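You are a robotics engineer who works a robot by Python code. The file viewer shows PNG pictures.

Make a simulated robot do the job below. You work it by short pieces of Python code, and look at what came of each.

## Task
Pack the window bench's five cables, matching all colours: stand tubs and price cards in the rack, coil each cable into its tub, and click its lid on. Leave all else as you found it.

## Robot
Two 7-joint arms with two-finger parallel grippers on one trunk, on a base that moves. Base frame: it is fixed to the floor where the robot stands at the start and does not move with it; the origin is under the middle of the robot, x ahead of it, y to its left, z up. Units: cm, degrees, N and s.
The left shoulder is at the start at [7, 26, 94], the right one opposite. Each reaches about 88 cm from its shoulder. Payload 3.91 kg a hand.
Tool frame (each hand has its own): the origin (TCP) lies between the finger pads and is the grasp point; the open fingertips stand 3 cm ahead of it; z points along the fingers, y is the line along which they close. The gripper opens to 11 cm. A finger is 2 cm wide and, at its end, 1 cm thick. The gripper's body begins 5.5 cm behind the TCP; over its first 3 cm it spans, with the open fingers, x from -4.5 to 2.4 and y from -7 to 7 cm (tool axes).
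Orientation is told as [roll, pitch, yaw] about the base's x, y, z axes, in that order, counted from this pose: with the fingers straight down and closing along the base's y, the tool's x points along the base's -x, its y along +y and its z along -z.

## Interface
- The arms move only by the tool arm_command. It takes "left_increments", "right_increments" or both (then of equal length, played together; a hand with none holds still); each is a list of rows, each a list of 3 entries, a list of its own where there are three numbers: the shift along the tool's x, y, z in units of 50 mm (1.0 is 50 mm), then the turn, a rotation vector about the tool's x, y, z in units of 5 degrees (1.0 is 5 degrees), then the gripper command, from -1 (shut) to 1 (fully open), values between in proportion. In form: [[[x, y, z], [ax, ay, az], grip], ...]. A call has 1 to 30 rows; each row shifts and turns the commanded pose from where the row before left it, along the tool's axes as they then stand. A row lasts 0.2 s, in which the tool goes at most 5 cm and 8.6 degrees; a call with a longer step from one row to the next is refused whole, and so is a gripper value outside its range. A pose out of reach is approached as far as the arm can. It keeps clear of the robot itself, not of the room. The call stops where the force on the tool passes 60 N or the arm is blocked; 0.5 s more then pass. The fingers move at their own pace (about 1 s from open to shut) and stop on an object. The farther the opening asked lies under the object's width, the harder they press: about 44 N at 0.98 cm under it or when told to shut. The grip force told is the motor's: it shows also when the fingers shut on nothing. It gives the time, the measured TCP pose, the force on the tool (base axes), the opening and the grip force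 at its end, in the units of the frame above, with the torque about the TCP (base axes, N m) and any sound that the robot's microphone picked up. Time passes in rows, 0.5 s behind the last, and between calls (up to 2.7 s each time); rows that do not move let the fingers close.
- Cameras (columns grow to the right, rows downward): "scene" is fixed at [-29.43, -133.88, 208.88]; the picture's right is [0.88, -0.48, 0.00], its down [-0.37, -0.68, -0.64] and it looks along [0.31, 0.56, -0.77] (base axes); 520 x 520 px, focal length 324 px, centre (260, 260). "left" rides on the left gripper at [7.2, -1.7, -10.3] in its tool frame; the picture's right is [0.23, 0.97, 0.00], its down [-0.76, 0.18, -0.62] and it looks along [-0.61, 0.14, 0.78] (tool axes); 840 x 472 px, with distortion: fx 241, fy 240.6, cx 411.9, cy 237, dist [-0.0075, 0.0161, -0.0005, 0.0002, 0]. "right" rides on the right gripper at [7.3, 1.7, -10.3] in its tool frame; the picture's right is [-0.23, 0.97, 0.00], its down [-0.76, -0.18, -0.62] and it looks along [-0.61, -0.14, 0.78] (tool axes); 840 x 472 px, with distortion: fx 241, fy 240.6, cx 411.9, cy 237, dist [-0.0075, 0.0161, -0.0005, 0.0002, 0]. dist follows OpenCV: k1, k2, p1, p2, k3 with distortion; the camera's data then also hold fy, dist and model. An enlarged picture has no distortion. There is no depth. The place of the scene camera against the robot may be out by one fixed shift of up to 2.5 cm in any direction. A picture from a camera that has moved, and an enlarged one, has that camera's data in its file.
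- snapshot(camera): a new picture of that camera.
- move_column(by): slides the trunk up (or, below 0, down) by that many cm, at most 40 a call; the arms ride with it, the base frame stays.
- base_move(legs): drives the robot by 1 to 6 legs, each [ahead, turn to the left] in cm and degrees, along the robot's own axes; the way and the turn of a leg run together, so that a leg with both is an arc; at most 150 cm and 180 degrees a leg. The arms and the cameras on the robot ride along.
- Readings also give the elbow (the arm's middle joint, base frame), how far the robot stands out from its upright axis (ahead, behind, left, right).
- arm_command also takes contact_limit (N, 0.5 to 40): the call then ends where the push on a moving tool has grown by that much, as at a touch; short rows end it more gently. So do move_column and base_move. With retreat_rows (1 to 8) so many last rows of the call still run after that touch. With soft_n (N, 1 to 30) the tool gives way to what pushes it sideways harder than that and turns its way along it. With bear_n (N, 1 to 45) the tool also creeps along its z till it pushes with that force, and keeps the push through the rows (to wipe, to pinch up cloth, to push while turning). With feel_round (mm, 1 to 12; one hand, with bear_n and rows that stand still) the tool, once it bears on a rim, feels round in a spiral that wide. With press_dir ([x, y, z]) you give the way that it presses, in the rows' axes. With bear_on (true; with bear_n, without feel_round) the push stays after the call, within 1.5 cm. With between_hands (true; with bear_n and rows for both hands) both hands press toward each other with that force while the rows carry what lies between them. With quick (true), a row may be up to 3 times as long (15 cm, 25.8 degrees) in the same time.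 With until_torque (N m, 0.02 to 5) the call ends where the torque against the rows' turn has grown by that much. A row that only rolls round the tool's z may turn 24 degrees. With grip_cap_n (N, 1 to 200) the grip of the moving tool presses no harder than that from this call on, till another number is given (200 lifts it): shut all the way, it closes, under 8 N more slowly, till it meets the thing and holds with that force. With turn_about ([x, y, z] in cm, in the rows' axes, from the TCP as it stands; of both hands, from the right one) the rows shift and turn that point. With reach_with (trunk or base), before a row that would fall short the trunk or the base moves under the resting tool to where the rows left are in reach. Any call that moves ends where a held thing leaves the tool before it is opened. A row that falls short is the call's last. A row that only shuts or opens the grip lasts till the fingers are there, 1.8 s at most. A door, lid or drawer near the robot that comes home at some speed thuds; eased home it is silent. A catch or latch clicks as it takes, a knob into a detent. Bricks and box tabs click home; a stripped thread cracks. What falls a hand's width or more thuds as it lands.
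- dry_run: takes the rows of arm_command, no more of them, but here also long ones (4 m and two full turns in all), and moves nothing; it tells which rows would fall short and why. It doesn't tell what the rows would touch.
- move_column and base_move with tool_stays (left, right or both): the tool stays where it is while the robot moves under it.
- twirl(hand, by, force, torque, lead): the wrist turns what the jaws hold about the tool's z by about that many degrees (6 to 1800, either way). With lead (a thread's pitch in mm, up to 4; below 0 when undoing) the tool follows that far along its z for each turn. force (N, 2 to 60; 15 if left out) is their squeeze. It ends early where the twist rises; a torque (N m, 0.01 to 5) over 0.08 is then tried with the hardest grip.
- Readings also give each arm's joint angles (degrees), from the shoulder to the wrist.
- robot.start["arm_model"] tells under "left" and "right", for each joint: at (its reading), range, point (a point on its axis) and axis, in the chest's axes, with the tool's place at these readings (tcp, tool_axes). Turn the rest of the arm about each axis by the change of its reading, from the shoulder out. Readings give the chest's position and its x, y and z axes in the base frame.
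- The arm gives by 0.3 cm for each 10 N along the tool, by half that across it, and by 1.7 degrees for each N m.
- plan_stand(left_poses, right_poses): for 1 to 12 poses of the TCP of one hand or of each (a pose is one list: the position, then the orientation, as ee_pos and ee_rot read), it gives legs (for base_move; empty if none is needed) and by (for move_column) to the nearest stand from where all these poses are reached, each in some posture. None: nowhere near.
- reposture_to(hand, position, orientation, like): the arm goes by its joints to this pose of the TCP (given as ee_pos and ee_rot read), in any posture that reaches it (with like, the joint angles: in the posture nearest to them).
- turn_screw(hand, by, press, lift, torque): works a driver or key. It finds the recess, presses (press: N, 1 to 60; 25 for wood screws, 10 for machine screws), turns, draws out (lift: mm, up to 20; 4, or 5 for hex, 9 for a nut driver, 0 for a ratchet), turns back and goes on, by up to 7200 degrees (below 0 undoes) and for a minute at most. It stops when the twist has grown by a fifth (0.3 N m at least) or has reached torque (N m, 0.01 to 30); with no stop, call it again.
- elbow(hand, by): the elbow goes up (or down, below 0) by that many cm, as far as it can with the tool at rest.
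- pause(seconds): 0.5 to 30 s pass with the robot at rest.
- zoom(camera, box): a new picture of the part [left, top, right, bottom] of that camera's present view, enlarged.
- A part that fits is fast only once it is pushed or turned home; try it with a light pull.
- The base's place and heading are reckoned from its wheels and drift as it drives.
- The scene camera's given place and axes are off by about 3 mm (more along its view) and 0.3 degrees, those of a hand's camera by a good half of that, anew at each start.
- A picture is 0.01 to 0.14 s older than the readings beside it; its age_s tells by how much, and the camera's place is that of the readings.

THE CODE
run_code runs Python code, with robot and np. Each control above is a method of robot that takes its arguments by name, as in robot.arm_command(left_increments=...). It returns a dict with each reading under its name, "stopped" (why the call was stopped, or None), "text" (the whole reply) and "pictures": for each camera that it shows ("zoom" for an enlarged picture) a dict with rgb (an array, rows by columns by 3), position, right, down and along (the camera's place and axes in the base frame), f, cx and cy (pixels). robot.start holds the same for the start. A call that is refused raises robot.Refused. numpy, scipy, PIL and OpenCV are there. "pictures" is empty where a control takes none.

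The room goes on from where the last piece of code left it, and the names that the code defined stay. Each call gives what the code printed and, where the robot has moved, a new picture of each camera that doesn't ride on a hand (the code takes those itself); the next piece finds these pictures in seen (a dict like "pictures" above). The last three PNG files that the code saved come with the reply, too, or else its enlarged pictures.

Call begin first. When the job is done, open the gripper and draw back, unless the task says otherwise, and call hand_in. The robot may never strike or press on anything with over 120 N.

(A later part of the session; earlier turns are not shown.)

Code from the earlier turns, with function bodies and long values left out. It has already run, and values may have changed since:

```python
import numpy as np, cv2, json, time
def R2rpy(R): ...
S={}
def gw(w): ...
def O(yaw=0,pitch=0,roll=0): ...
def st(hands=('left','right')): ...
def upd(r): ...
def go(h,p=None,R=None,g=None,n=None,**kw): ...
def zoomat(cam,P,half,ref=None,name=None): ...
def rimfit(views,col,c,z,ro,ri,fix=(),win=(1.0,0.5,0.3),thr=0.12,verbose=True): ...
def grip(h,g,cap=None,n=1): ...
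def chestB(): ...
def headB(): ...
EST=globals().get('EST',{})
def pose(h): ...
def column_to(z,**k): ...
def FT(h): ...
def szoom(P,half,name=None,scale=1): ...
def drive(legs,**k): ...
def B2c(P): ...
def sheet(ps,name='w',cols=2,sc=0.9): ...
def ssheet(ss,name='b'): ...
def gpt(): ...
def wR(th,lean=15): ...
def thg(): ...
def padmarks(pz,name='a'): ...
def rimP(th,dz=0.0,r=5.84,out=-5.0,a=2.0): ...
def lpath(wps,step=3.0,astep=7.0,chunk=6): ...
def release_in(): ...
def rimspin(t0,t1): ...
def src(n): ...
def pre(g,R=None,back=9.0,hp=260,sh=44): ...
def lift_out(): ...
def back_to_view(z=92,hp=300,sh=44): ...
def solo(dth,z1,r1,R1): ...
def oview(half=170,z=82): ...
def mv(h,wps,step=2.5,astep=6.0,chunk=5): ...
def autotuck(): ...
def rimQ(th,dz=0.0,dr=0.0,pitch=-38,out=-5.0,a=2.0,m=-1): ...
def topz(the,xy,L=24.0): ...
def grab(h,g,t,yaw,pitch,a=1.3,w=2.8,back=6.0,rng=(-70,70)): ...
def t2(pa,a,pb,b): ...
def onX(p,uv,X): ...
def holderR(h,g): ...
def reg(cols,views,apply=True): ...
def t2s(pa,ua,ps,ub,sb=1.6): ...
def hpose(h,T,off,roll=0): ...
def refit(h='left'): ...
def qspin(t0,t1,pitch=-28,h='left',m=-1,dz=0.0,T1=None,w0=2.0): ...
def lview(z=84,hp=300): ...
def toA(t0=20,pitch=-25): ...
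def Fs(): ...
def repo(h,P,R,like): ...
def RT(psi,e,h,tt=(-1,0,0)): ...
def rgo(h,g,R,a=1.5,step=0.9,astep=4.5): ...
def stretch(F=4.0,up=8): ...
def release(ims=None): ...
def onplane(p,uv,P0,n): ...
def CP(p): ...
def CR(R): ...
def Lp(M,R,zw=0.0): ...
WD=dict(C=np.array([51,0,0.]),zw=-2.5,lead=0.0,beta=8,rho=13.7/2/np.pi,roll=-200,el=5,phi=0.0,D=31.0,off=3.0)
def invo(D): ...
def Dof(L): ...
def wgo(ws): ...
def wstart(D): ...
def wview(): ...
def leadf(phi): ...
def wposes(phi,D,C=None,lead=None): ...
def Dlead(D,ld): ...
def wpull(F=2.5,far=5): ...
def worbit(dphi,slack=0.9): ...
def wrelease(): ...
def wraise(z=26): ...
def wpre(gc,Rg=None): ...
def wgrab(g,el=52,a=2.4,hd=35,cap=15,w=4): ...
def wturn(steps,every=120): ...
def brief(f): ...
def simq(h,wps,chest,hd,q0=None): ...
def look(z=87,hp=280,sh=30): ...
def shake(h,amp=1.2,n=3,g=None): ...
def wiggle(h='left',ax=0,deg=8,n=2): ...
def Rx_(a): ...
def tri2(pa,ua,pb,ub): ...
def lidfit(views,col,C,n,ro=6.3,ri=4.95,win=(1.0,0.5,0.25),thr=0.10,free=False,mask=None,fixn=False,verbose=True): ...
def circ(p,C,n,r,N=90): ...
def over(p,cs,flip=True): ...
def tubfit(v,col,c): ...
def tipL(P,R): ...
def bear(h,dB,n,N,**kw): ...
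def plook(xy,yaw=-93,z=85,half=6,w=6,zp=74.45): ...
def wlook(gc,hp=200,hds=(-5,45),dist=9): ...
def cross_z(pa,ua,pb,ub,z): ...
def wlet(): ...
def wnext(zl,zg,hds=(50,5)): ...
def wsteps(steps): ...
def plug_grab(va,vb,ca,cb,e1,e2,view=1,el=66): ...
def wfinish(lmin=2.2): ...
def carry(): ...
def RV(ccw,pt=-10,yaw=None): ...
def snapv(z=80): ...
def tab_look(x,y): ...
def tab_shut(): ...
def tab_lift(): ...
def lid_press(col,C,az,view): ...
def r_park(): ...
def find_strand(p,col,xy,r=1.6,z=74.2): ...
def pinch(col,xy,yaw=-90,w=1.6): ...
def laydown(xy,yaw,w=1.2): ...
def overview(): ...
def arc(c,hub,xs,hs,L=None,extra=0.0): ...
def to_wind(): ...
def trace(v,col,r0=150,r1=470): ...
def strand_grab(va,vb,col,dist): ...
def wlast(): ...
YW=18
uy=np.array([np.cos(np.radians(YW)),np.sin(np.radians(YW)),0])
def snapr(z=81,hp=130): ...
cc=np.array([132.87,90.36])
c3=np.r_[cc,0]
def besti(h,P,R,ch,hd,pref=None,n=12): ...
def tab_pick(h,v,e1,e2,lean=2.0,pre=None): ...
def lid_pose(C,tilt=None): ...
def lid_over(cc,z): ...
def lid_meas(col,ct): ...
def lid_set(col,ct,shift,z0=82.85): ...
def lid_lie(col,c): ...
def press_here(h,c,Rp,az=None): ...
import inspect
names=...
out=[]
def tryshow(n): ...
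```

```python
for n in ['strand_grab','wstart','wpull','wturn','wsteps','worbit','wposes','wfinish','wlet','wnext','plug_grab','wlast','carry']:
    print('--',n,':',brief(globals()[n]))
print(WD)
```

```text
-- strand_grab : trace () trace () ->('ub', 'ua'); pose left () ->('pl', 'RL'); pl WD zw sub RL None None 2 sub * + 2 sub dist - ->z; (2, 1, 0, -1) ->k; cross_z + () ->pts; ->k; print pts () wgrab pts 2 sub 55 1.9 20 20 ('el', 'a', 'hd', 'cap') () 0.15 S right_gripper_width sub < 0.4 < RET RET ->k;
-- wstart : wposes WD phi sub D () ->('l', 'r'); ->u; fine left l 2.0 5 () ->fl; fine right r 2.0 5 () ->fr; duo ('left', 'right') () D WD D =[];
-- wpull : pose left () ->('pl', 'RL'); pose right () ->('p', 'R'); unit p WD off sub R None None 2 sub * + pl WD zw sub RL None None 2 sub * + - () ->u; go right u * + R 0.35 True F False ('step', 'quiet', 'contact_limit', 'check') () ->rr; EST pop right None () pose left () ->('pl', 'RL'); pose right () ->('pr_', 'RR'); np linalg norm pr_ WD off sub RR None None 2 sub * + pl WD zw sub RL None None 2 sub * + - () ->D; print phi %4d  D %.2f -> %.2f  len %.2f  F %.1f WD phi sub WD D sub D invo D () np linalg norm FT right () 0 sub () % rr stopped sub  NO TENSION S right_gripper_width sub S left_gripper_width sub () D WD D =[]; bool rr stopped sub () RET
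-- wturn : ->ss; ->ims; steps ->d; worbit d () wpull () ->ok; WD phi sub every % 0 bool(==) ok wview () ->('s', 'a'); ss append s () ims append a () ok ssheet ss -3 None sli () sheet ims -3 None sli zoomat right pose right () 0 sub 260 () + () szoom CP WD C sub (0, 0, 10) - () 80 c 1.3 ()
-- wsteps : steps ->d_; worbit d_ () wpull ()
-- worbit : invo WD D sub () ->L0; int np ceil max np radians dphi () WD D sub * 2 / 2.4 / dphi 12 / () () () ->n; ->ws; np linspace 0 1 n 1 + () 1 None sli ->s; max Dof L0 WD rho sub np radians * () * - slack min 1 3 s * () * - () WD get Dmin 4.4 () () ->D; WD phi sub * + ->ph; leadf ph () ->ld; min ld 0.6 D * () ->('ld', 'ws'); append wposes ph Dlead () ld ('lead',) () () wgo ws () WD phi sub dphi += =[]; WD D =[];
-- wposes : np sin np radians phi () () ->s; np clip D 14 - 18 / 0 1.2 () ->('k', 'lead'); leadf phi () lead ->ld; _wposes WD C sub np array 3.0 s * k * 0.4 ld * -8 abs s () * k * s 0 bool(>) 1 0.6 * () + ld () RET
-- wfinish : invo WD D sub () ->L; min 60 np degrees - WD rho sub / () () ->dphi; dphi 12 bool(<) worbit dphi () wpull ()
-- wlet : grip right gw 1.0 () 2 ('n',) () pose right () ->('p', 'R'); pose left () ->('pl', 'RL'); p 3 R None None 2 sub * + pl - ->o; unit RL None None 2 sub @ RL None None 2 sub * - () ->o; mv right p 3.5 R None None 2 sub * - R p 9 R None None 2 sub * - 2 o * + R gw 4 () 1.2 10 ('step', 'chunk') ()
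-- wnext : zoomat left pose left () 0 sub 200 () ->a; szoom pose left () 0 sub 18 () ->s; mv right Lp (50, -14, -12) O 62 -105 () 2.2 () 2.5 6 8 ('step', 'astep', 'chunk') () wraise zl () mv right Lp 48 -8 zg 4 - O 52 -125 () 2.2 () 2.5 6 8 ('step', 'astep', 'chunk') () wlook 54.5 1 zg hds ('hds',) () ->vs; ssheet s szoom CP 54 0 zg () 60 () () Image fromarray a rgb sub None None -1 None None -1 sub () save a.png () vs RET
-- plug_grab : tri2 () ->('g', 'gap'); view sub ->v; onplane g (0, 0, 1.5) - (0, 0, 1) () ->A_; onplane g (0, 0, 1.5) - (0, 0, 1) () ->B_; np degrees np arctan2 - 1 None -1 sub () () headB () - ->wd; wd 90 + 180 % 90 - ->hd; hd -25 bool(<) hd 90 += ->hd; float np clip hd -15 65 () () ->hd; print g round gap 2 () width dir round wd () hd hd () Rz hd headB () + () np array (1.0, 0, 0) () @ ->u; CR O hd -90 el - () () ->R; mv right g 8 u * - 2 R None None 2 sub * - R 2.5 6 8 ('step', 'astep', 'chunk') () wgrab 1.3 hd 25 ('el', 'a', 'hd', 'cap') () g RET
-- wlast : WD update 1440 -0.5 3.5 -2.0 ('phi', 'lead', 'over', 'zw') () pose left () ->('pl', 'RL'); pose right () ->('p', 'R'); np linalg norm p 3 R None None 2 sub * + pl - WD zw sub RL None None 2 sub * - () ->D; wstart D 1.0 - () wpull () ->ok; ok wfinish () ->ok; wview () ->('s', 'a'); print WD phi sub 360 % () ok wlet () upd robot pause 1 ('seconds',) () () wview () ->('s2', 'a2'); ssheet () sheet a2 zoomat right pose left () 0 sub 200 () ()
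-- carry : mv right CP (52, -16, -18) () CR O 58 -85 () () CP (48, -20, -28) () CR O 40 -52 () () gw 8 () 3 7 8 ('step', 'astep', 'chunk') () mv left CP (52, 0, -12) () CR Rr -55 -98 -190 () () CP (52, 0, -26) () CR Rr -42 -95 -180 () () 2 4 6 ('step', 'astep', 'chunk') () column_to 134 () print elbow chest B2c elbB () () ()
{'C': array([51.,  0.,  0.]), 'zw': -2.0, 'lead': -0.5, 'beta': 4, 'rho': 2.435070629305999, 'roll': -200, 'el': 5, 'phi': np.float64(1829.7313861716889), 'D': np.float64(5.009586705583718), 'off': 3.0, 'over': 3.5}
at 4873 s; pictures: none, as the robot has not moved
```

```python
for n in ['snapv','snapr','tipL','bear','RV','plook','pinch','wiggle','zoomat','sheet','ssheet','tri2','lid_over','lid_meas','lid_set','lid_press','press_here','lid_lie','tab_look','tab_pick','r_park','lid_pose']:
    print('--',n,':',brief(globals()[n]))
```

```text
-- snapv : ims append zoomat right np r_ cc z 1 + sub 130 () () ss append szoom np r_ cc z sub 20 () ()
-- snapr : ims append zoomat right np r_ cc z sub hp () ()
-- tipL : np array P float () 3 R None None 2 sub * - RET
-- bear : pose h () ->('p', 'R'); R T np array dB float () @ 5 / n / ->v; range n () ->i; list map float v () () (0, 0, 0) float G h sub () ->rows; ->i; list map float R T np array (0, 0, -1.0) () @ () () ->pd; upd robot arm_command () h _increments + rows ('bear_n', 'press_dir') kw () () ->r; EST pop h None () warn r () pose h () ->('p', 'R'); print tip p 3 R None None 2 sub * + round 2 () F FT h () 0 sub round 1 () r stopped sub r text sub split 
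 () ->l; sank l heard l sound l felt l l ->l; () r RET ->i; ->l;
-- RV : O yaw YW yaw pt () Rz ccw neg () @ RET
-- plook : mv left xy 0 sub xy 1 sub z O yaw () gw w () 2.5 7 8 ('step', 'astep', 'chunk') () zoomat left xy 0 sub xy 1 sub 1 + 74.3 200 () ->p; ortho 0 sub half - xy 0 sub half + xy 1 sub half - xy 1 sub half + 4 + zp 55 b 1 ('ppc', 'name', 'grid') () p RET
-- pinch : mv left xy 0 sub xy 1 sub 85 O yaw () gw 6 () 2.5 7 4 ('step', 'astep', 'chunk') () zoomat left xy 0 sub xy 1 sub 74.3 160 () ->p; find_strand xy () ->('c', 'a'); print round a () () grip left gw w () 1 ('n',) () plug_pick left w 15 ('w', 'cap') () 0.15 S left_gripper_width sub bool(<) 0.45 bool(<) Exception no cable () RET
-- wiggle : G h sub ->g; ->rows; ax g ->row; range n () ->('i', 'rows'); row deg () row deg neg () row deg neg () row deg () += ->rows; 0 () += ->rows; upd robot arm_command () h _increments + rows () () ->r; EST pop h None () warn r ()
-- zoomat : ref shot cam () ->ref; proj () 0 sub ->('u', 'v'); ref rgb sub shape None 2 sli ->('H', 'W'); cam scene bool(==) half half 472 * 840 / ->hv; np clip - () ->u; np clip - () ->v; camB robot zoom cam int - () int - () int + () int + () ('camera', 'box') () pictures sub zoom sub () ->z; name show cam scene != ('flip',) () z RET
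-- sheet : int 840 sc * () int 475 sc * () ->('H', 'W'); len ps () cols + 1 - cols // ->rows; Image new RGB * * () ->I; enumerate ps () ->('i', 'p'); I paste Image fromarray p rgb sub None None -1 None None -1 sub copy () () resize Image LANCZOS () cols % * cols // * () I save name .png + ()
-- ssheet : Image new RGB 520 len ss () * 520 () ->I; enumerate ss () ->('i', 's'); I paste Image fromarray s rgb sub () 520 i * 0 () I save name .png + ()
-- tri2 : unshow () 0 sub ->a; unshow () 0 sub ->b; ray pa a () () ->('o1', 'd1'); ray pb b () () ->('o2', 'd2'); np array neg () T ->A; np linalg lstsq o1 - None ('rcond',) () 0 sub ->t; 0 sub d1 * + ->('P1', 'o2'); t 1 sub d2 * + ->P2; + 2 / np linalg norm - () RET
-- lid_over : LD hd sub ->hd; np array np cos np radians hd () () np sin np radians hd () () 0 () ->('d', 'd'); LD d =[]; mv LD h sub lid_pose np r_ sub 0.45 d * + () 2 6 5 ('step', 'astep', 'chunk') ()
-- lid_meas : LD h sub ->h; pose h () ->('pR', 'RR'); LD LC sub @ + ->C0; zoomat LD cam sub np r_ 2 sub 80 + 2 / sub 130 () ->vl; lidfit vl RR None None 1 sub np sign RR (2, 1) sub () * 5.05 (0.6, 0.3, 0.2) ('ri', 'win') () ->('C', 'n'); ->('ro', 'ri'); print   in tool RR T - @ round 2 () RR T n @ round 3 () rel C None 2 sli ct - () sheet over yellow ri cyan np r_ ct 80 sub (0, 0, 1) 6.02 lime () zoomat h np r_ ct 81 sub 150 () 1.0 ('sc',) () RET
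-- lid_set : LD h sub ->h; LD d sub ->d; pose h () ->('pR', 'RR'); upd robot pause 1 ('seconds',) () () FT h () ->('F0', 'T0'); pR np r_ shift 0 sub + ->('P1', 'z0'); P1 2 =[]; precise RR 0.06 ('tol',) () np cross (0, 0, 1) d () ->ax; (0.15, 0.35, 0.55, 0.75, 0.9) ->dz; go 0 0 dz - RR 0.2 True ('step', 'quiet') () upd robot pause 0.6 ('seconds',) () () FT h () ->('F', 'T'); - neg ax @ ->tq; print F0 - round 1 () round tq 3 () pose h () 0 sub () tq 0.08 bool(>) pose h () 0 sub ->p1; (0.2, 0.4, 0.55, 0.7, 0.85) ->k; go h p1 k d * - RR 0.1 True ('step', 'quiet') () upd robot pause 0.6 ('seconds',) () () FT h () ->('F', 'T'); print k - round 1 () - round 3 () () - d @ 1.7 bool(>) go h pose h () 0 sub 0.05 d * + RR True ('quiet',) () (0.7, 1.4, 2.1, 2.8, 3.6, 4.4) ->w; grip h gw w () 1 ('n',) () lid_lie 0.2 d None 2 sli * - () RET
-- lid_press : LD d sub ->d; pose right () ->('pR', 'RR'); mv right pR 2.5 d * - RR pR 5 d * - (0, 0, 1.5) + RR 1.0 ('step',) () grip left -1 20 1 ('cap', 'n') () O -30 headB () 0.5 * + -10 () ->RLp; np array C None 2 sli () -0.15 -0.1 + ->c; mv left tipL np r_ c 92 sub RLp () RLp tipL np r_ c 82.2 sub RLp () RLp 2 5 ('step', 'astep') () go left tipL np r_ c 80.2 sub RLp () RLp 0.15 2.0 True False ('step', 'contact_limit', 'quiet', 'check') () ->r; EST pop left None () np array np cos np radians az () () np sin np radians az () () 0 () ->u; False ->snapped; 0 u * 5 4 0.3 u * 6 4 0.3 u * 6 4 0.2 u * 6 5 ->('dv', 'n_'); ->N; bear left N () ->r; snap r text sub click r text sub True ->snapped; bear left -0.12 u * 4 5 () ->('r', 'snapped'); snap r text sub |= ->snapped; bear left (0, 0, 0) 8 15 () ->('r', 'snapped'); snap r text sub |= ->snapped; pose left () ->pL; ->RL; mv left pL (0, 0, 3) + RL view gw 8 () + 2 6 8 ('step', 'astep', 'chunk') () print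 snapped SNAPPED NO SNAP () lid_lie 0.3 u None 2 sli * + () RET
-- press_here : go h tipL np r_ c 80.2 sub Rp () Rp 0.15 2.0 True False ('step', 'contact_limit', 'quiet', 'check') () ->r; EST pop h None () snap r text sub ->sn; print touch pose h () 0 sub 3 Rp None None 2 sub * + round 2 () sn () az np array np cos np radians az () () np sin np radians az () () 0 () ->u; 0 u * 5 4 0.3 u * 6 4 0.3 u * 6 4 0.2 u * 6 5 ->('dv', 'n_'); ->N; bear () ->r; snap r text sub True ->sn; bear h -0.12 u * 4 5 () ->('r', 'sn'); snap r text sub |= ->sn; bear h (0, 0, 0) 6 6 () ->('r', 'sn'); snap r text sub |= ->sn; bear h (0, 0, 0) 8 15 () ->('r', 'sn'); snap r text sub |= ->sn; pose h () ->('p', 'R'); go (0, 0, 3) + R 1 True ('step', 'quiet') () print sn SNAPPED () sn RET NO SNAP () sn RET
-- lid_lie : zoomat LD cam sub np r_ c 80 sub 120 () ->vl; lidfit vl col np r_ c 80.9 sub (0, 0, 1) 5.05 (0.8, 0.5, 0.25) ('ri', 'win') () ->('C', 'n'); ->('ro', 'ri'); print high side azimuth np degrees np arctan2 n 1 sub neg n 0 sub neg () () round 0 () () sheet over yellow ri cyan () zoomat LD h sub np r_ c 80 sub 120 () 1.0 ('sc',) () RET
-- tab_look : mv right 100 O 90 0 () gw 3.0 () 92.5 O 90 0 () 2.5 7 8 ('step', 'astep', 'chunk') () zoomat right 87.5 70 () ->v; sheet v 1.0 ('sc',) () v RET
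-- tab_pick : onplane (0, 0, 87.58) (0, 0, 1) () ->A_; onplane (0, 0, 87.58) (0, 0, 1) () ->('B_', 'A_'); B_ + 2 / ->T; print tab np linalg norm - () round 2 () () pre pre () Rot from_euler y lean True ('degrees',) () as_matrix () O h right bool(==) 90 -90 0 () @ ->('R', 'R'); None None 2 sub ->z; grip h gw 1.0 () 1 ('n',) () precise 3.4 z * - R 0.05 ('tol',) () go 1.9 z * - (0.02, 0, 0) + R 0.12 1.5 True False ('step', 'contact_limit', 'quiet', 'check') () ->r; EST pop h None () pose h () 0 sub ->p0; 3 - z @ - ->dep; print depth round dep 2 () bool r stopped sub () () dep 0.4 bool(<) Exception landed on the tab () go 0.12 z * - R True ('quiet',) () range 3 () ->i; grip h -1 200 3 ('cap', 'n') () S h _gripper_width + sub ->w; print w w pose h () 0 sub () 0.05 w bool(<) 0.25 bool(<) pose h () ->('p0', 'R'); grip h gw 1.0 () 2 ('n',) () go (0, 0, 0.1) + R True ('quiet',) () Exception grip () pose h () 0 sub ->p0; go (0, 0, 3) + R 0.4 True ('step', 'quiet') () mv (0, 0, 7) + R 2 6 8 ('step', 'astep', 'chunk') ()
-- r_park : pose right () ->('pR', 'RR'); LD d sub ->d; mv right pR 3 d * - (0, 0, 8) + RR CP (48, -18, -38) () CR Rr 38 -60 45 () () CP (48, -20, -32) () CR O 40 -52 () () gw 8 () 2.5 7 8 ('step', 'astep', 'chunk') ()
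-- lid_pose : Rr LD hd sub -90 tilt LD tilt sub tilt + LD h sub right bool(==) 90 -90 () ->R; np array C () R LD LC sub @ - R RET
at 4873 s; pictures: none, as the robot has not moved
```

```python
cy=np.array([132.5,76.75])
a=zoomat('right',np.r_[cy,80],150); b=zoomat('left',np.r_[cy,80],150)
sheet([a,b],sc=1.0)
ssheet([szoom(np.r_[cy,80],22),szoom([118,75,75],90)])
print(cc,c3,uy,YW)
```

```text
[132.87  90.36] [132.87  90.36   0.  ] [0.95 0.31 0.  ] 18
at 4873 s; pictures: w.png, b.png
```

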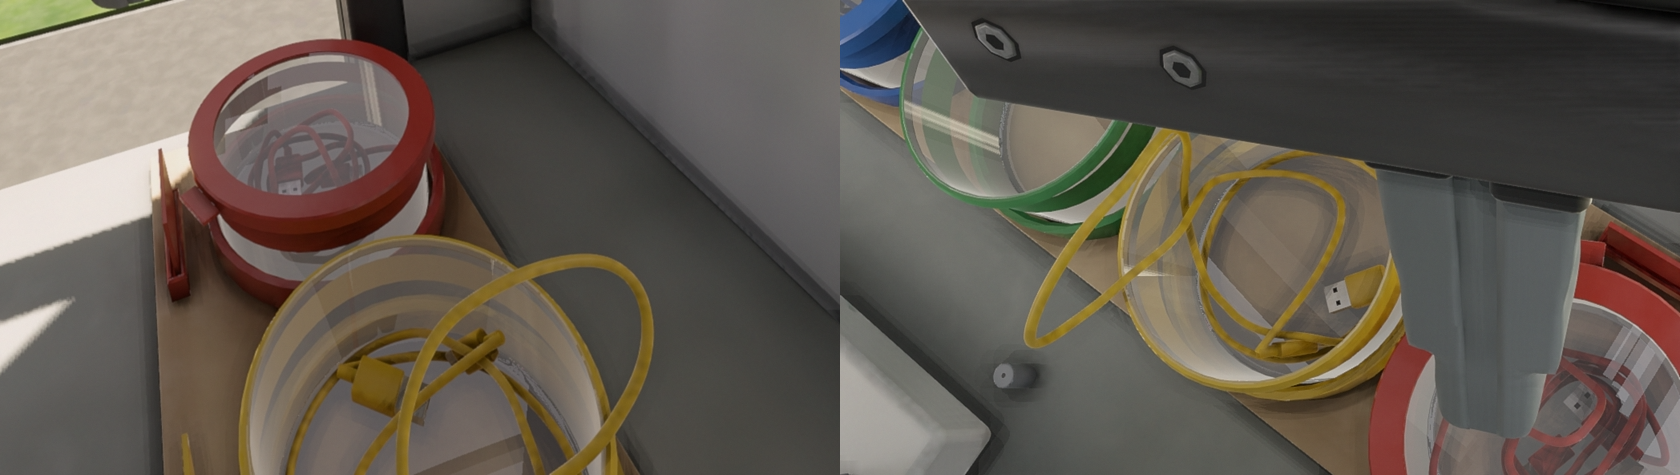

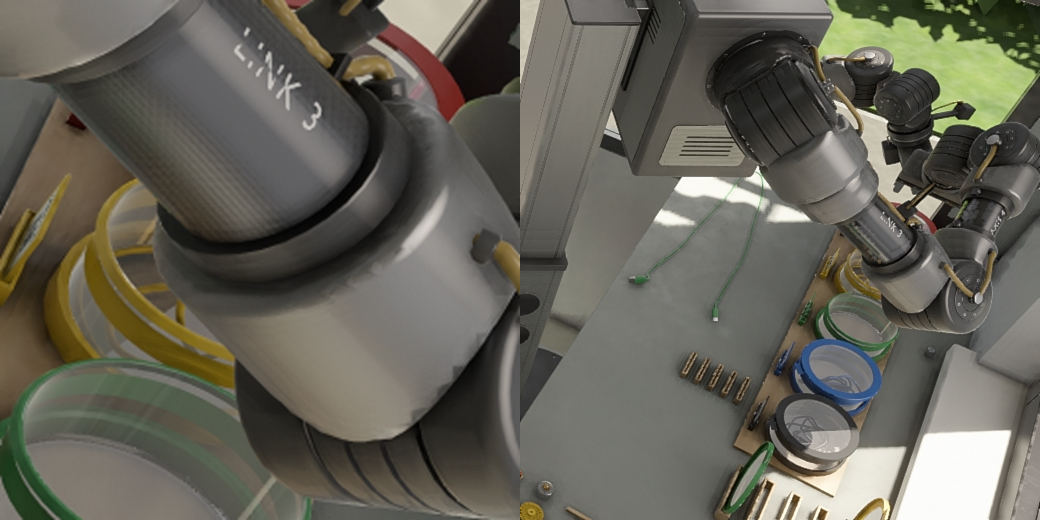

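```python
print(brief(simq)); print(brief(mv))
print(B2c(np.r_[cy,80]))
wps=[([126,68,102],O(75,-40),gw(8)),([121,61,98],O(58,-48),gw(8))]
try: print(simq('right',wps,chestB(),headB()))
except Exception as e: print('simq',e)
```

```text
Rz hd () ->Rc; np array chest float () ->c; np array q0 S h _joint angles + sub q0 float () ->q; wps ->('P', 'R'); range 3 () ->it; q copy () ->('ref', 'ref'); 4 sub 0.8 *= =[]; ref 1 sub 0.3 10 ref 1 sub - * += =[]; ik T np array P float () c - @ Rc T R @ ('qref',) () ->('q', 'ep'); ->('er', 'pts'); print np round P 0 () q round 0 () m margin () min () round 0 () e round 1 () round 1 () elb Rc 3 sub @ c + round 0 () ()
G h sub ->g; ->out; pose h () ->('p', 'R'); wps ->w; len w () 2 bool(>) w 2 sub w 2 sub g ->g; np array w 0 sub float () ->('P', 'w'); 1 sub ->R1; Rot from_matrix R T R1 @ () as_rotvec () ->rv; max 1 int np ceil max np linalg norm - () step / np degrees np linalg norm rv () () astep / () () () () ->n; out np linspace 0 1 n 1 + () 1 None sli ->('s', 'p'); - s * + R Rot from_rotvec * () as_matrix () @ g ->s; += ->('out', 'P'); R1 ->('R', 'p'); range 0 len out () chunk () ->i; path chunk + sli 4.5 8.4 True ('step', 'astep', 'quiet') () ->r; warn r () r stopped sub Unsafe str r stopped sub () () autotuck () ->s;
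[ 56.31  -1.2  -55.  ]
simq setting an array element with a sequence. The requested array has an inhomogeneous shape after 2 dimensions. The detected shape was (2, 3) + inhomogeneous part.
at 4873 s; pictures: none, as the robot has not moved
```

```python
ch=np.array(chestB()); hd=headB(); print(ch,hd)
simq('right',[([126,68,102],O(75,-40)),([121,61,98],O(58,-48)),([122,58,97],O(62,-48))],ch,hd)
simq('left',[([130,86,96],RV(-175,-30,18)),([132,78,96],RV(-175,-20,10)),([133,77,88],RV(-180,-10,0))],ch,hd)
print(R2rpy(RV(-180,-10,0)), RV(-180,-10,0))
```

```text
Traceback (most recent call last):
  File "code554", line 2, in <module>
    ch=np.array(chestB()); hd=headB(); print(ch,hd)
ValueError: setting an array element with a sequence. The requested array has an inhomogeneous shape after 2 dimensions. The detected shape was (2, 3) + inhomogeneous part.
at 4873 s; pictures: none, as the robot has not moved
```

```python
ch=chestB()[0]; hd=headB(); print(ch,hd)
simq('right',[([126,68,102],O(75,-40)),([121,61,98],O(58,-48)),([122,58,97],O(62,-48))],ch,hd)
simq('left',[([130,86,96],RV(-175,-30,18)),([132,78,96],RV(-175,-20,10)),([133,77,88],RV(-180,-10,0))],ch,hd)
print(R2rpy(RV(-180,-10,0)), RV(-180,-10,0))
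```

```text
[ 85.42  45.84 135.  ] 34.444937435169905
[126  68 102] [ 58.  25. -74. 124. -74. -53. 127.] m 10.0 e 0.0 0.0 elb [139.  35. 117.]
[121  61  98] [ 46.  29. -88. 135. -46. -88. 119.] m 9.0 e 0.0 0.0 elb [135.  29. 111.]
[122  58  97] [  66.   23. -114.  137.  -66.  -87.  161.] m 7.0 e 0.0 0.0 elb [139.  36. 119.]
[130  86  96] [  23.   -5.  -14.   94.  -32.  -87. -144.] m 2.0 e 0.0 0.0 elb [ 93.  78. 102.]
[132  78  96] [  26.   -7.  -37.   91.   12.  -96. -172.] m 0.0 e 0.7 4.6 elb [ 96.  77. 103.]
[133  77  88] [  46.   -7.  -37.   51.  -72.  -67. -108.] m 0.0 e 0.0 0.0 elb [104.  82. 111.]
[   0.   10. -180.] [[ 0.98  0.    0.17]
 [ 0.   -1.    0.  ]
 [ 0.17  0.   -0.98]]
at 4873 s; pictures: none, as the robot has not moved
```

```python
p,R_=pose('left'); go('left',p+[0,0,3],R_,quiet=True)
drive([[-6,0]])
ch=chestB()[0]; hd=headB(); print(ch,hd)
simq('right',[([123,64,100],O(68,-42)),([121,61,97],O(55,-48))],ch,hd)
mv('right',[([123,64,100],O(68,-42),gw(8)),([121,61,97],O(55,-48),gw(8))],2.5,6,6)
st()
a=zoomat('right',np.r_[cy,80],130); b=zoomat('left',np.r_[cy,80],150)
sheet([a,b],sc=1.0)
```

```text
base B [80.38 42.36] heading 34.5 stopped None stands out [64.8, 28.4, 32.3, 42.0]
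[ 80.54  42.56 134.93] 34.544937435169906
[123  64 100] [ 48.  26. -65. 122. -73. -61. 120.] m 11.0 e 0.0 0.0 elb [131.  29. 112.]
[121  61  97] [  63.   26. -104.  126.  -42.  -80.  133.] m 18.0 e 0.0 0.0 elb [135.  31. 118.]
  tuck right [135.4  30.2 119.6] -> [134.1  32.7 118.2] [  63   23 -101  126  -61  -80  150]
left B [124.78  85.42  94.95] rpy [   3.    29.9 -156.3] F [-0.8  0.3 -0.6] T [ 0.02 -0.03 -0.01] w 0.0 gf 33.6 q [  26   -2  -10   89  -46  -83 -133] elb [ 89.  76. 102.]
right B [120.92  60.76  97.06] rpy [  0.2 -48.3  54.9] F [-0.3  0.6 -0.4] T [0.01 0.02 0.02] w 7.97 gf 0.0 q [  63   23 -101  126  -61  -80  150] elb [135.  32. 118.]
t 4879.3 chest [ 80.32  42.28 134.95] stopped None {}
at 4879 s; pictures: scene, w.png
```

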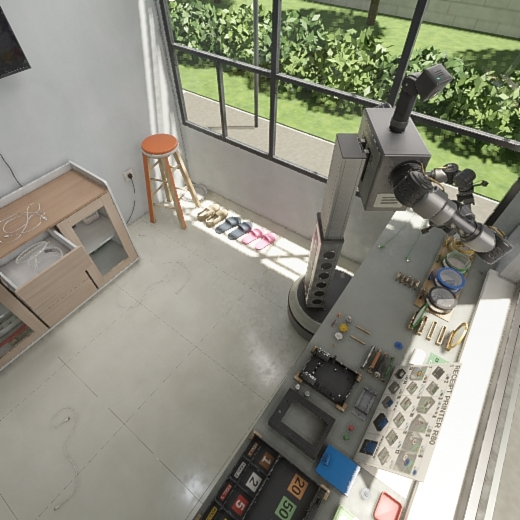

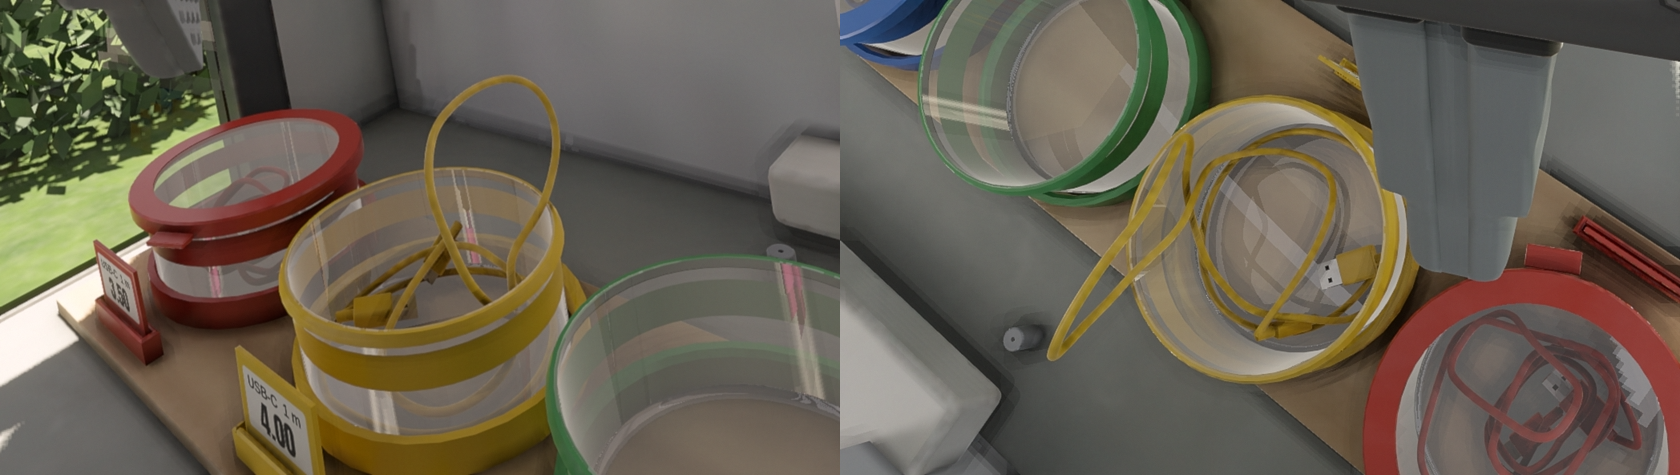

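```python
res=rimfit([a,b],'yellow',cy,80.0,6.02,5.74,fix=('z','ro','ri')); print(res)
def polyd(pts,n=150):
    pts=np.array(pts,float); d=np.r_[0,np.cumsum(np.linalg.norm(np.diff(pts,axis=0),axis=1))]
    s=np.linspace(0,d[-1],n); return np.c_[np.interp(s,d,pts[:,0]),np.interp(s,d,pts[:,1])]
def match(pa,uas,pb,ubs):
    D=polyd(ubs,200)
    for u in uas:
        r=[tri2(pa,u,pb,v) for v in D]; g=np.array([x[1] for x in r])
        idx=[i for i in range(len(g)) if g[i]<0.25 and (i==0 or g[i]<=g[i-1]) and (i==len(g)-1 or g[i]<=g[i+1])]
        print(u,[(r[i][0].round(1).tolist(),D[i].round(0).tolist()) for i in idx] or ('min',r[g.argmin()][0].round(1),g.min().round(2)))
ub=[(410,320),(360,260),(345,180),(350,140),(335,145),(290,215),(240,295),(215,352),(225,352),(275,290),(330,235),(350,205),(385,165),(440,150),(490,185),(470,260),(425,335)]
match(a,[(490,300),(465,275),(440,215),(428,160),(440,118),(470,88),(505,77),(540,95),(555,140),(548,195),(522,240),(510,275)],b,ub)
```

```text
yellow {'x': 132.53, 'y': 76.67, 'z': 80.0, 'ro': 6.02, 'ri': 5.74} n [88 88] med 0.059
{'x': np.float64(132.52785919615158), 'y': np.float64(76.66530684372827), 'z': 80.0, 'ro': 6.02, 'ri': 5.74}
(490, 300) [([131.3, 71.7, 79.8], [349.0, 150.0]), ([131.1, 71.4, 80.0], [345.0, 142.0]), ([132.4, 72.8, 78.7], [367.0, 185.0]), ([137.0, 77.7, 74.2], [433.0, 322.0])]
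(465, 275) [([130.7, 72.1, 80.9], [350.0, 140.0]), ([131.9, 73.4, 79.8], [371.0, 182.0]), ([136.0, 78.1, 75.8], [438.0, 314.0])]
(440, 215) [([131.4, 73.7, 82.5], [346.0, 170.0]), ([130.7, 73.0, 83.0], [336.0, 145.0]), ([132.1, 74.5, 81.9], [357.0, 197.0]), ([135.9, 79.0, 78.6], [428.0, 331.0])]
(428, 160) [([133.7, 76.5, 83.0], [360.0, 258.0]), ([131.5, 74.0, 84.6], [319.0, 170.0]), ([132.7, 75.4, 83.7], [340.0, 221.0])]
(440, 118) [([133.1, 74.6, 85.5], [289.0, 216.0]), ([134.1, 75.7, 84.9], [307.0, 258.0])]
(470, 88) [([135.3, 74.9, 85.8], [252.0, 275.0]), ([136.1, 75.7, 85.4], [262.0, 306.0])]
(505, 77) [([137.7, 75.0, 85.4], [223.0, 333.0]), ([138.1, 75.3, 85.2], [228.0, 348.0])]
(540, 95) [([139.2, 74.3, 84.1], [215.0, 352.0])]
(555, 140) [([138.2, 73.1, 82.6], [235.0, 306.0]), ([138.9, 73.7, 82.1], [244.0, 329.0])]
(548, 195) [([136.0, 72.1, 81.4], [271.0, 246.0]), ([137.1, 73.1, 80.6], [286.0, 279.0])]
(522, 240) [([133.6, 71.7, 80.8], [306.0, 191.0]), ([135.1, 73.1, 79.6], [325.0, 240.0])]
(510, 275) [([136.3, 75.5, 76.5], [384.0, 289.0]), ([134.2, 73.3, 78.6], [353.0, 224.0]), ([132.2, 71.3, 80.3], [324.0, 161.0]), ([133.8, 72.8, 78.9], [345.0, 212.0])]
at 4879 s; pictures: none, as the robot has not moved
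```

```python
cc=np.array([132.53,76.67]); c3=np.r_[cc,0]
ch=chestB()[0]; hd=headB()
for yw in (0,10):
  Rq=RV(-180,-15,yw)
  simq('left',[([128,82,96],RV(-178,-25,12)),([133,76,95],Rq),(tipL([135.3,74.9,85],Rq),Rq),(tipL([133.5,79,80],Rq),Rq),(tipL([132,79.5,75.8],Rq),Rq)],ch,hd)
```

```text
[128  82  96] [  35.   -7.  -10.   77.  -66.  -85. -122.] m 0.0 e 0.0 0.0 elb [ 94.  77. 106.]
[133  76  95] [  58.   -7.  -43.   46.  -74.  -57. -103.] m 0.0 e 0.0 0.0 elb [102.  81. 117.]
[135.  75.  88.] [  60.   -7.  -67.   38.  -57.  -36. -103.] m 0.0 e 0.7 2.5 elb [103.  80. 117.]
[133.  79.  83.] [  52.   -7.  -48.   30.  -45.  -45. -132.] m 0.0 e 0.4 1.1 elb [100.  79. 114.]
[131.  80.  79.] [  48.   -7.  -46.   27.  -37.  -44. -141.] m 0.0 e 0.5 1.3 elb [ 99.  79. 112.]
[128  82  96] [  35.   -7.  -10.   77.  -66.  -85. -122.] m 0.0 e 0.0 0.0 elb [ 94.  77. 106.]
[133  76  95] [ 59.  -7. -48.  46. -74. -56. -90.] m 0.0 e 0.0 0.0 elb [103.  81. 118.]
[135.  75.  88.] [ 59.  -7. -66.  40. -57. -40. -93.] m 0.0 e 0.8 2.9 elb [102.  80. 117.]
[133.  79.  83.] [  51.   -7.  -50.   32.  -44.  -47. -120.] m 0.0 e 0.4 1.1 elb [100.  79. 113.]
[131.  79.  79.] [  48.   -7.  -48.   29.  -36.  -45. -129.] m 0.0 e 0.5 1.3 elb [ 99.  78. 111.]
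at 4879 s; pictures: none, as the robot has not moved
```

```python
for dz,yw,pt in ((-5,10,-25),(-7,5,-20)):
  Rq=RV(-180,pt,yw)
  simq('left',[([128,82,96],RV(-178,-25,12)),([133,76,93],Rq),(tipL([135.3,74.9,85],Rq),Rq),(tipL([133.5,79,80],Rq),Rq),(tipL([132,79.5,75.8],Rq),Rq)],ch+[0,0,dz],hd)
  simq('right',[([121,61,97],O(55,-48)),([118,58,95],O(50,-55))],ch+[0,0,dz],hd)
```

```text
[128  82  96] [  40.   -7.  -10.   77.  -84.  -85. -103.] m 0.0 e 1.4 3.5 elb [ 96.  79. 103.]
[133  76  93] [  47.   -7.  -29.   66.  -70.  -75. -103.] m 0.0 e 0.0 0.0 elb [ 99.  79. 106.]
[134.  75.  88.] [  44.   -6.  -38.   61.  -49.  -68. -117.] m 1.0 e 0.0 0.0 elb [ 98.  79. 105.]
[132.  79.  83.] [  41.   -2.  -38.   59.  -40.  -62. -127.] m 5.0 e 0.0 0.0 elb [ 95.  80. 103.]
[131.  79.  79.] [  37.   -1.  -40.   57.  -32.  -58. -134.] m 6.0 e 0.0 0.0 elb [ 93.  80. 101.]
[121  61  97] [ 68.  21. -96. 131. -84. -73. 172.] m 0.0 e 0.8 3.7 elb [135.  35. 116.]
[118  58  95] [  56.   26. -101.  135.  -40.  -98.  129.] m 9.0 e 0.0 0.0 elb [133.  30. 110.]
[128  82  96] [  32.   -7.  -24.   94.   -1.  -99. -172.] m 0.0 e 0.4 5.8 elb [93. 75. 98.]
[133  76  93] [ 58.  -6. -38.  57. -84. -62. -89.] m 0.0 e 0.0 0.0 elb [102.  81. 110.]
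[134.  75.  88.] [  55.   -7.  -44.   51.  -67.  -59. -101.] m 0.0 e 0.0 0.0 elb [101.  80. 108.]
[132.  79.  83.] [  51.   -2.  -46.   51.  -58.  -54. -111.] m 5.0 e 0.0 0.0 elb [ 99.  82. 106.]
[131.  79.  79.] [  47.   -0.  -47.   50.  -50.  -53. -118.] m 7.0 e 0.0 0.0 elb [ 97.  82. 104.]
[121  61  97] [ 105.    2. -147.  134.  -25.  -71.  172.] m 0.0 e 0.7 5.1 elb [131.  46. 135.]
[118  58  95] [  85.   10. -143.  137.    7.  -99.  128.] m 4.0 e 0.0 0.0 elb [134.  42. 122.]
at 4879 s; pictures: none, as the robot has not moved
```

```python
mv('left',[([128,82,98],RV(-178,-27,14),gw(3))],2,5,6)
column_to(131)
Rq=RV(-180,-25,10)
mv('left',[(tipL([135.2,75,89],Rq),Rq,gw(3))],2,5,6)
st()
a=zoomat('right',np.r_[cc+[1.5,0],83],140); b=zoomat('left',[135,75,84],150)
sheet([a,b],sc=1.0)
```

```text
tuck right [134.   32.6 118.1] -> [133.4  33.4 117.7] [ 62  22 -99 126 -69 -80 156]
  tuck right [133.7  33.7 114.2] -> [133.7  33.7 114.2] [  63   22 -101  126  -68  -79  156]
left B [134.    74.76  91.52] rpy [  -0.    24.9 -169.8] F [0.1 0.5 0.1] T [-0.02  0.   -0.02] w 2.97 gf 0.1 q [  39  -10  -27   68  -42  -79 -132] elb [ 98.  75. 104.]
right B [120.97  60.64  93.15] rpy [  0.1 -48.3  54.9] F [ 0.8 -0.5 -0.4] T [ 0.01  0.02 -0.04] w 7.97 gf 0.1 q [  63   22 -101  126  -68  -79  156] elb [134.  33. 114.]
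t 4886.1 chest [ 80.35  42.34 131.  ] stopped None {}
at 4886 s; pictures: scene, w.png
```

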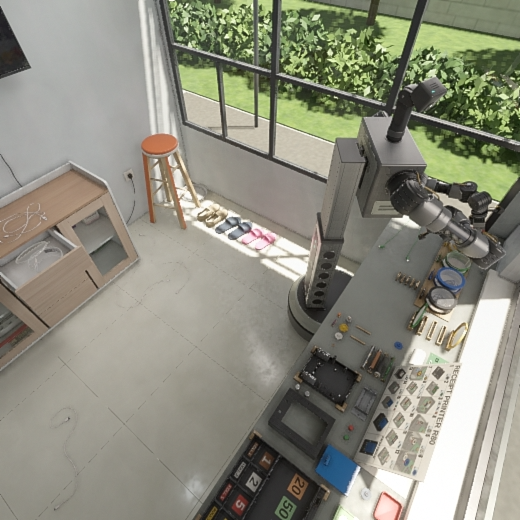

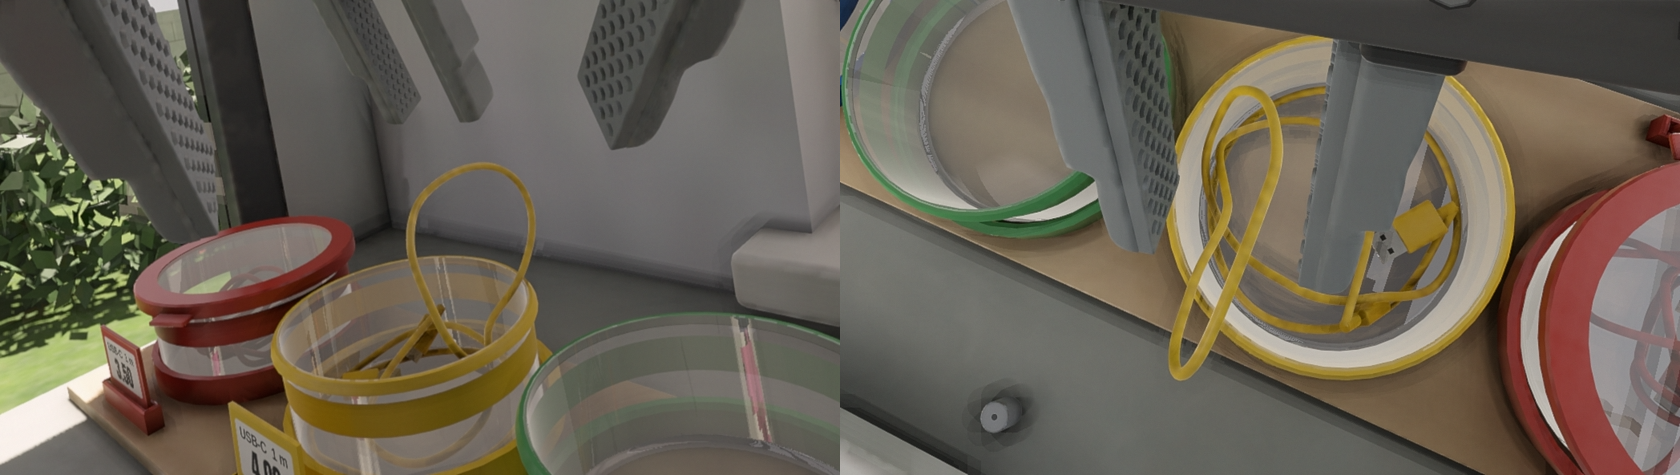

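```python
ims=[]
mv('left',[(tipL([135.6,75,84.7],Rq),Rq,gw(3))],1,5,6)
grip('left',-1,cap=8,n=3); print(S['left_gripper_width'])
snapr(82,130)
mv('left',[(tipL([134.3,77.5,83],Rq),Rq),(tipL([133.0,79.0,80],Rq),Rq)],0.7,5,8)
snapr(80,130); print(FT('left'))
mv('left',[(tipL([132.3,79.3,77.6],Rq),Rq)],0.5,5,8)
snapr(80,130); print(FT('left'))
ims.append(zoomat('left',np.r_[cc,78],150))
sheet(ims,sc=1.0)
```

```text
tuck right [133.6  33.9 114. ] -> [133.6  33.9 114. ] [  63   22 -101  126  -68  -79  156]
0.28
  tuck right [133.5  33.6 113.7] -> [133.5  33.6 113.7] [ 62  22 -99 126 -68 -80 156]
  tuck right [133.5  33.6 113.7] -> [133.5  33.6 113.7] [ 62  22 -99 126 -68 -80 156]
(array([0.63, 0.35, 0.1 ]), array([ 0.03, -0.04,  0.  ]))
  tuck right [133.5  33.6 113.7] -> [133.5  33.6 113.7] [ 62  22 -99 126 -68 -80 156]
(array([ 0.44, -0.68,  0.  ]), array([0.04, 0.03, 0.01]))
at 4897 s; pictures: scene, w.png
```

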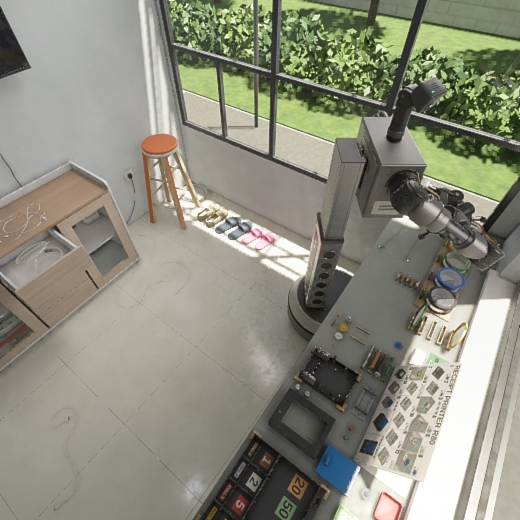

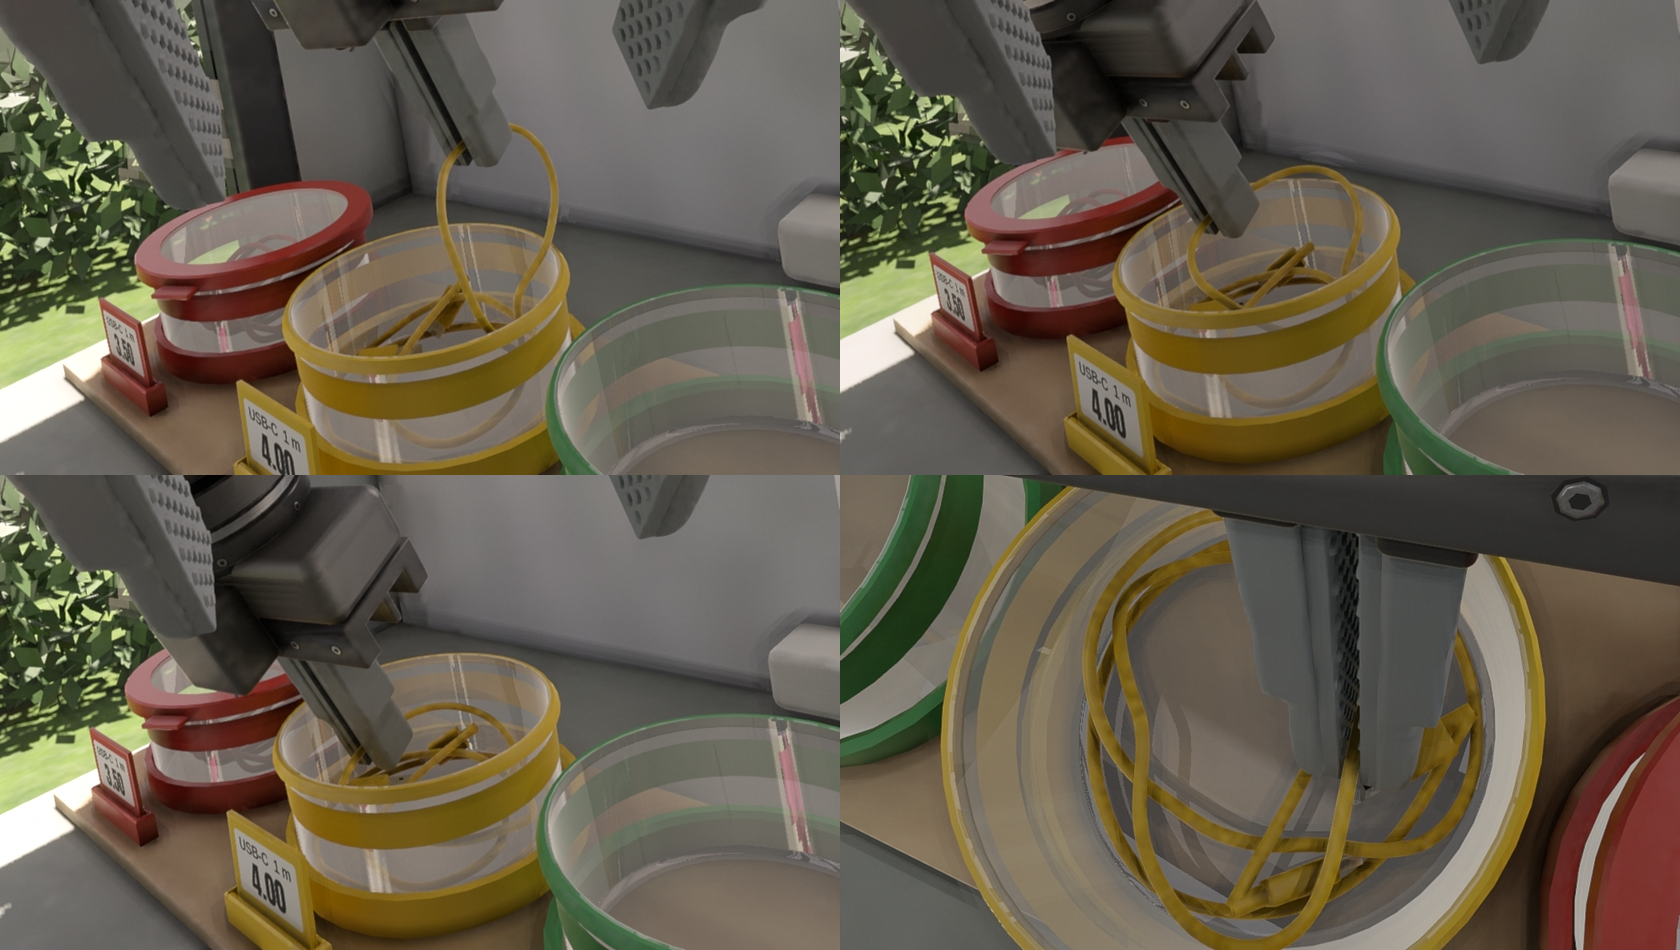

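```python
ims=[]
Rq2=RV(-180,-10,10)
mv('left',[(tipL([131.7,79.3,77.4],Rq2),Rq2)],0.5,3,8)
r=go('left',tipL([131.6,79.3,75.9],Rq2),Rq2,step=0.2,contact_limit=3,quiet=True,check=False); EST.pop('left',None)
print(r['stopped'],pose('left')[0]+3*pose('left')[1][:,2],FT('left'))
upd(robot.pause(seconds=5))
snapr(79,130); ims.append(zoomat('left',np.r_[cc,78],150))
grip('left',gw(0.9),n=2)
upd(robot.pause(seconds=1.5))
snapr(79,130); ims.append(zoomat('left',np.r_[cc,78],150))
sheet(ims,sc=1.0)
```

```text
tuck right [133.7  33.6 114.1] -> [133.7  33.6 114.1] [  63   22 -100  126  -68  -80  156]
stopped in row 8 (left hand): the force on the tool changed by as much as was asked; the commanded pose now lies on the row's line, as far along as the tool got [131.47  79.3   76.11] (array([ 0.04, -0.36,  0.3 ]), array([ 0.05, -0.03,  0.  ]))
at 4909 s; pictures: scene, w.png
```

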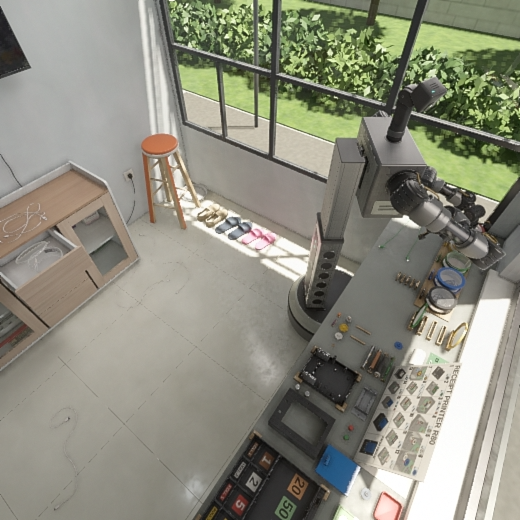

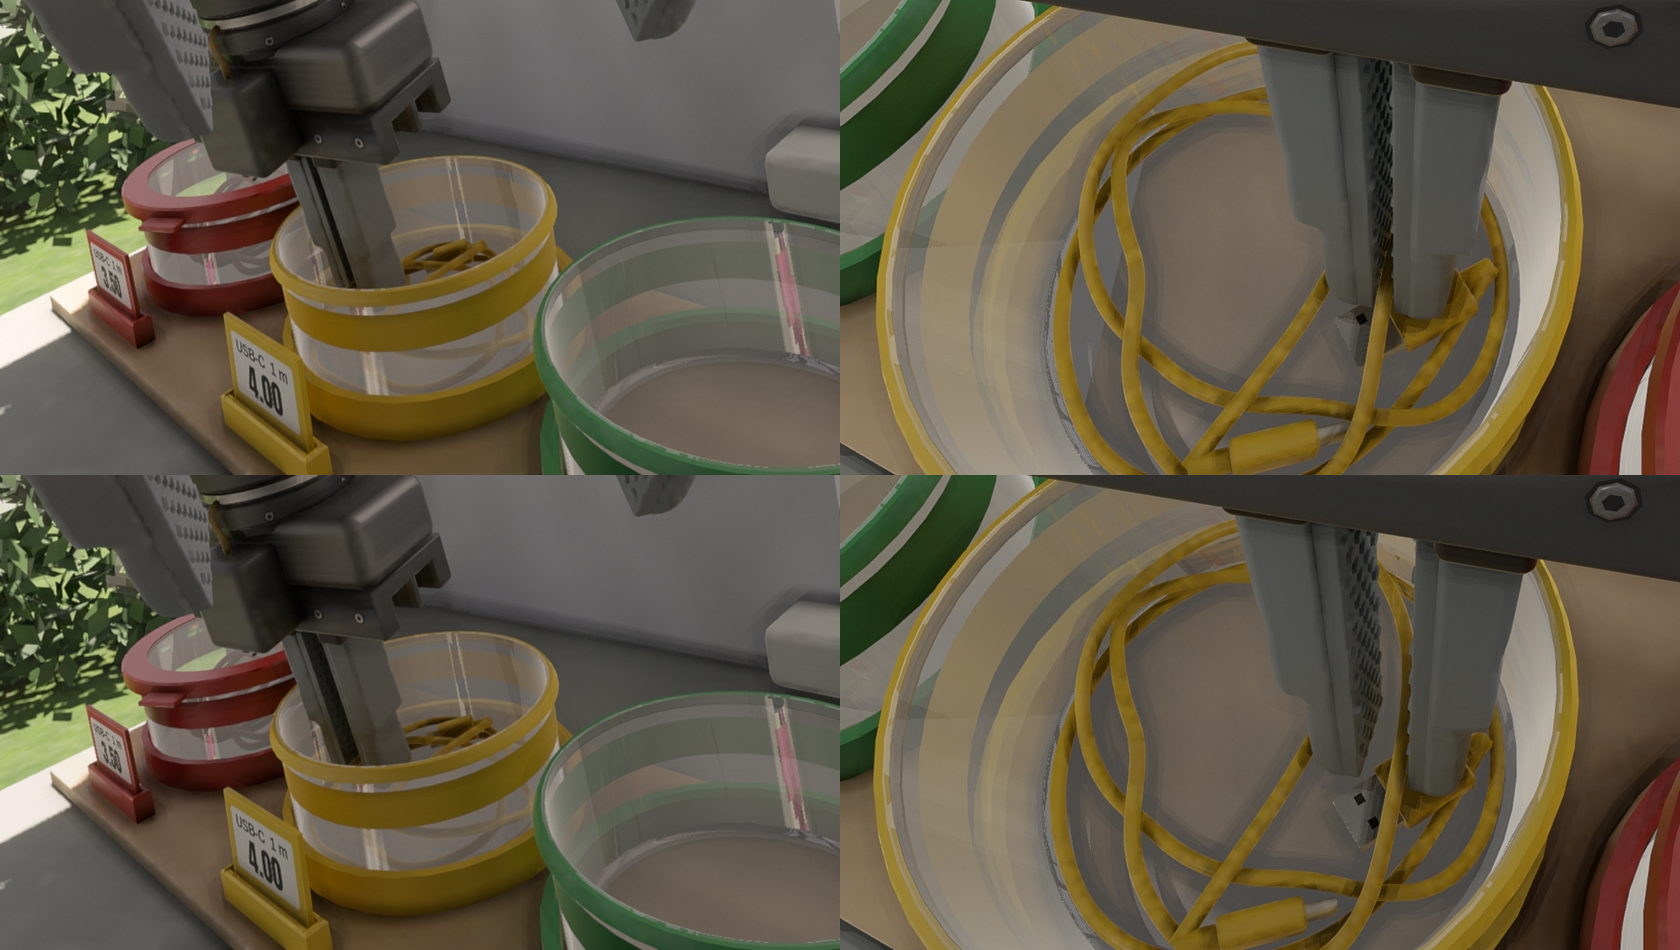

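```python
ims=[]
mv('left',[(tipL([131.7,79.6,76.6],Rq2),Rq2,gw(1.1))],0.2,3,8)
mv('left',[(tipL([131.9,79.6,78.2],Rq2),Rq2,gw(1.1))],0.25,3,8)
snapr(79,130); ims.append(zoomat('left',np.r_[cc,78],150))
mv('left',[(tipL([132.2,79.5,81.5],Rq2),Rq2,gw(1.1))],0.3,3,12)
upd(robot.pause(seconds=1.5))
snapr(79,130); ims.append(zoomat('left',np.r_[cc,78],150))
sheet(ims,sc=1.0)
```

```text
tuck right [133.7  33.5 113.8] -> [133.7  33.5 113.8] [  63   22 -100  126  -68  -80  156]
  tuck right [133.7  33.5 113.8] -> [133.7  33.5 113.8] [  63   22 -100  126  -68  -80  156]
  tuck right [133.7  33.5 113.8] -> [133.7  33.5 113.8] [  63   22 -100  126  -68  -80  156]
at 4919 s; pictures: scene, w.png
```

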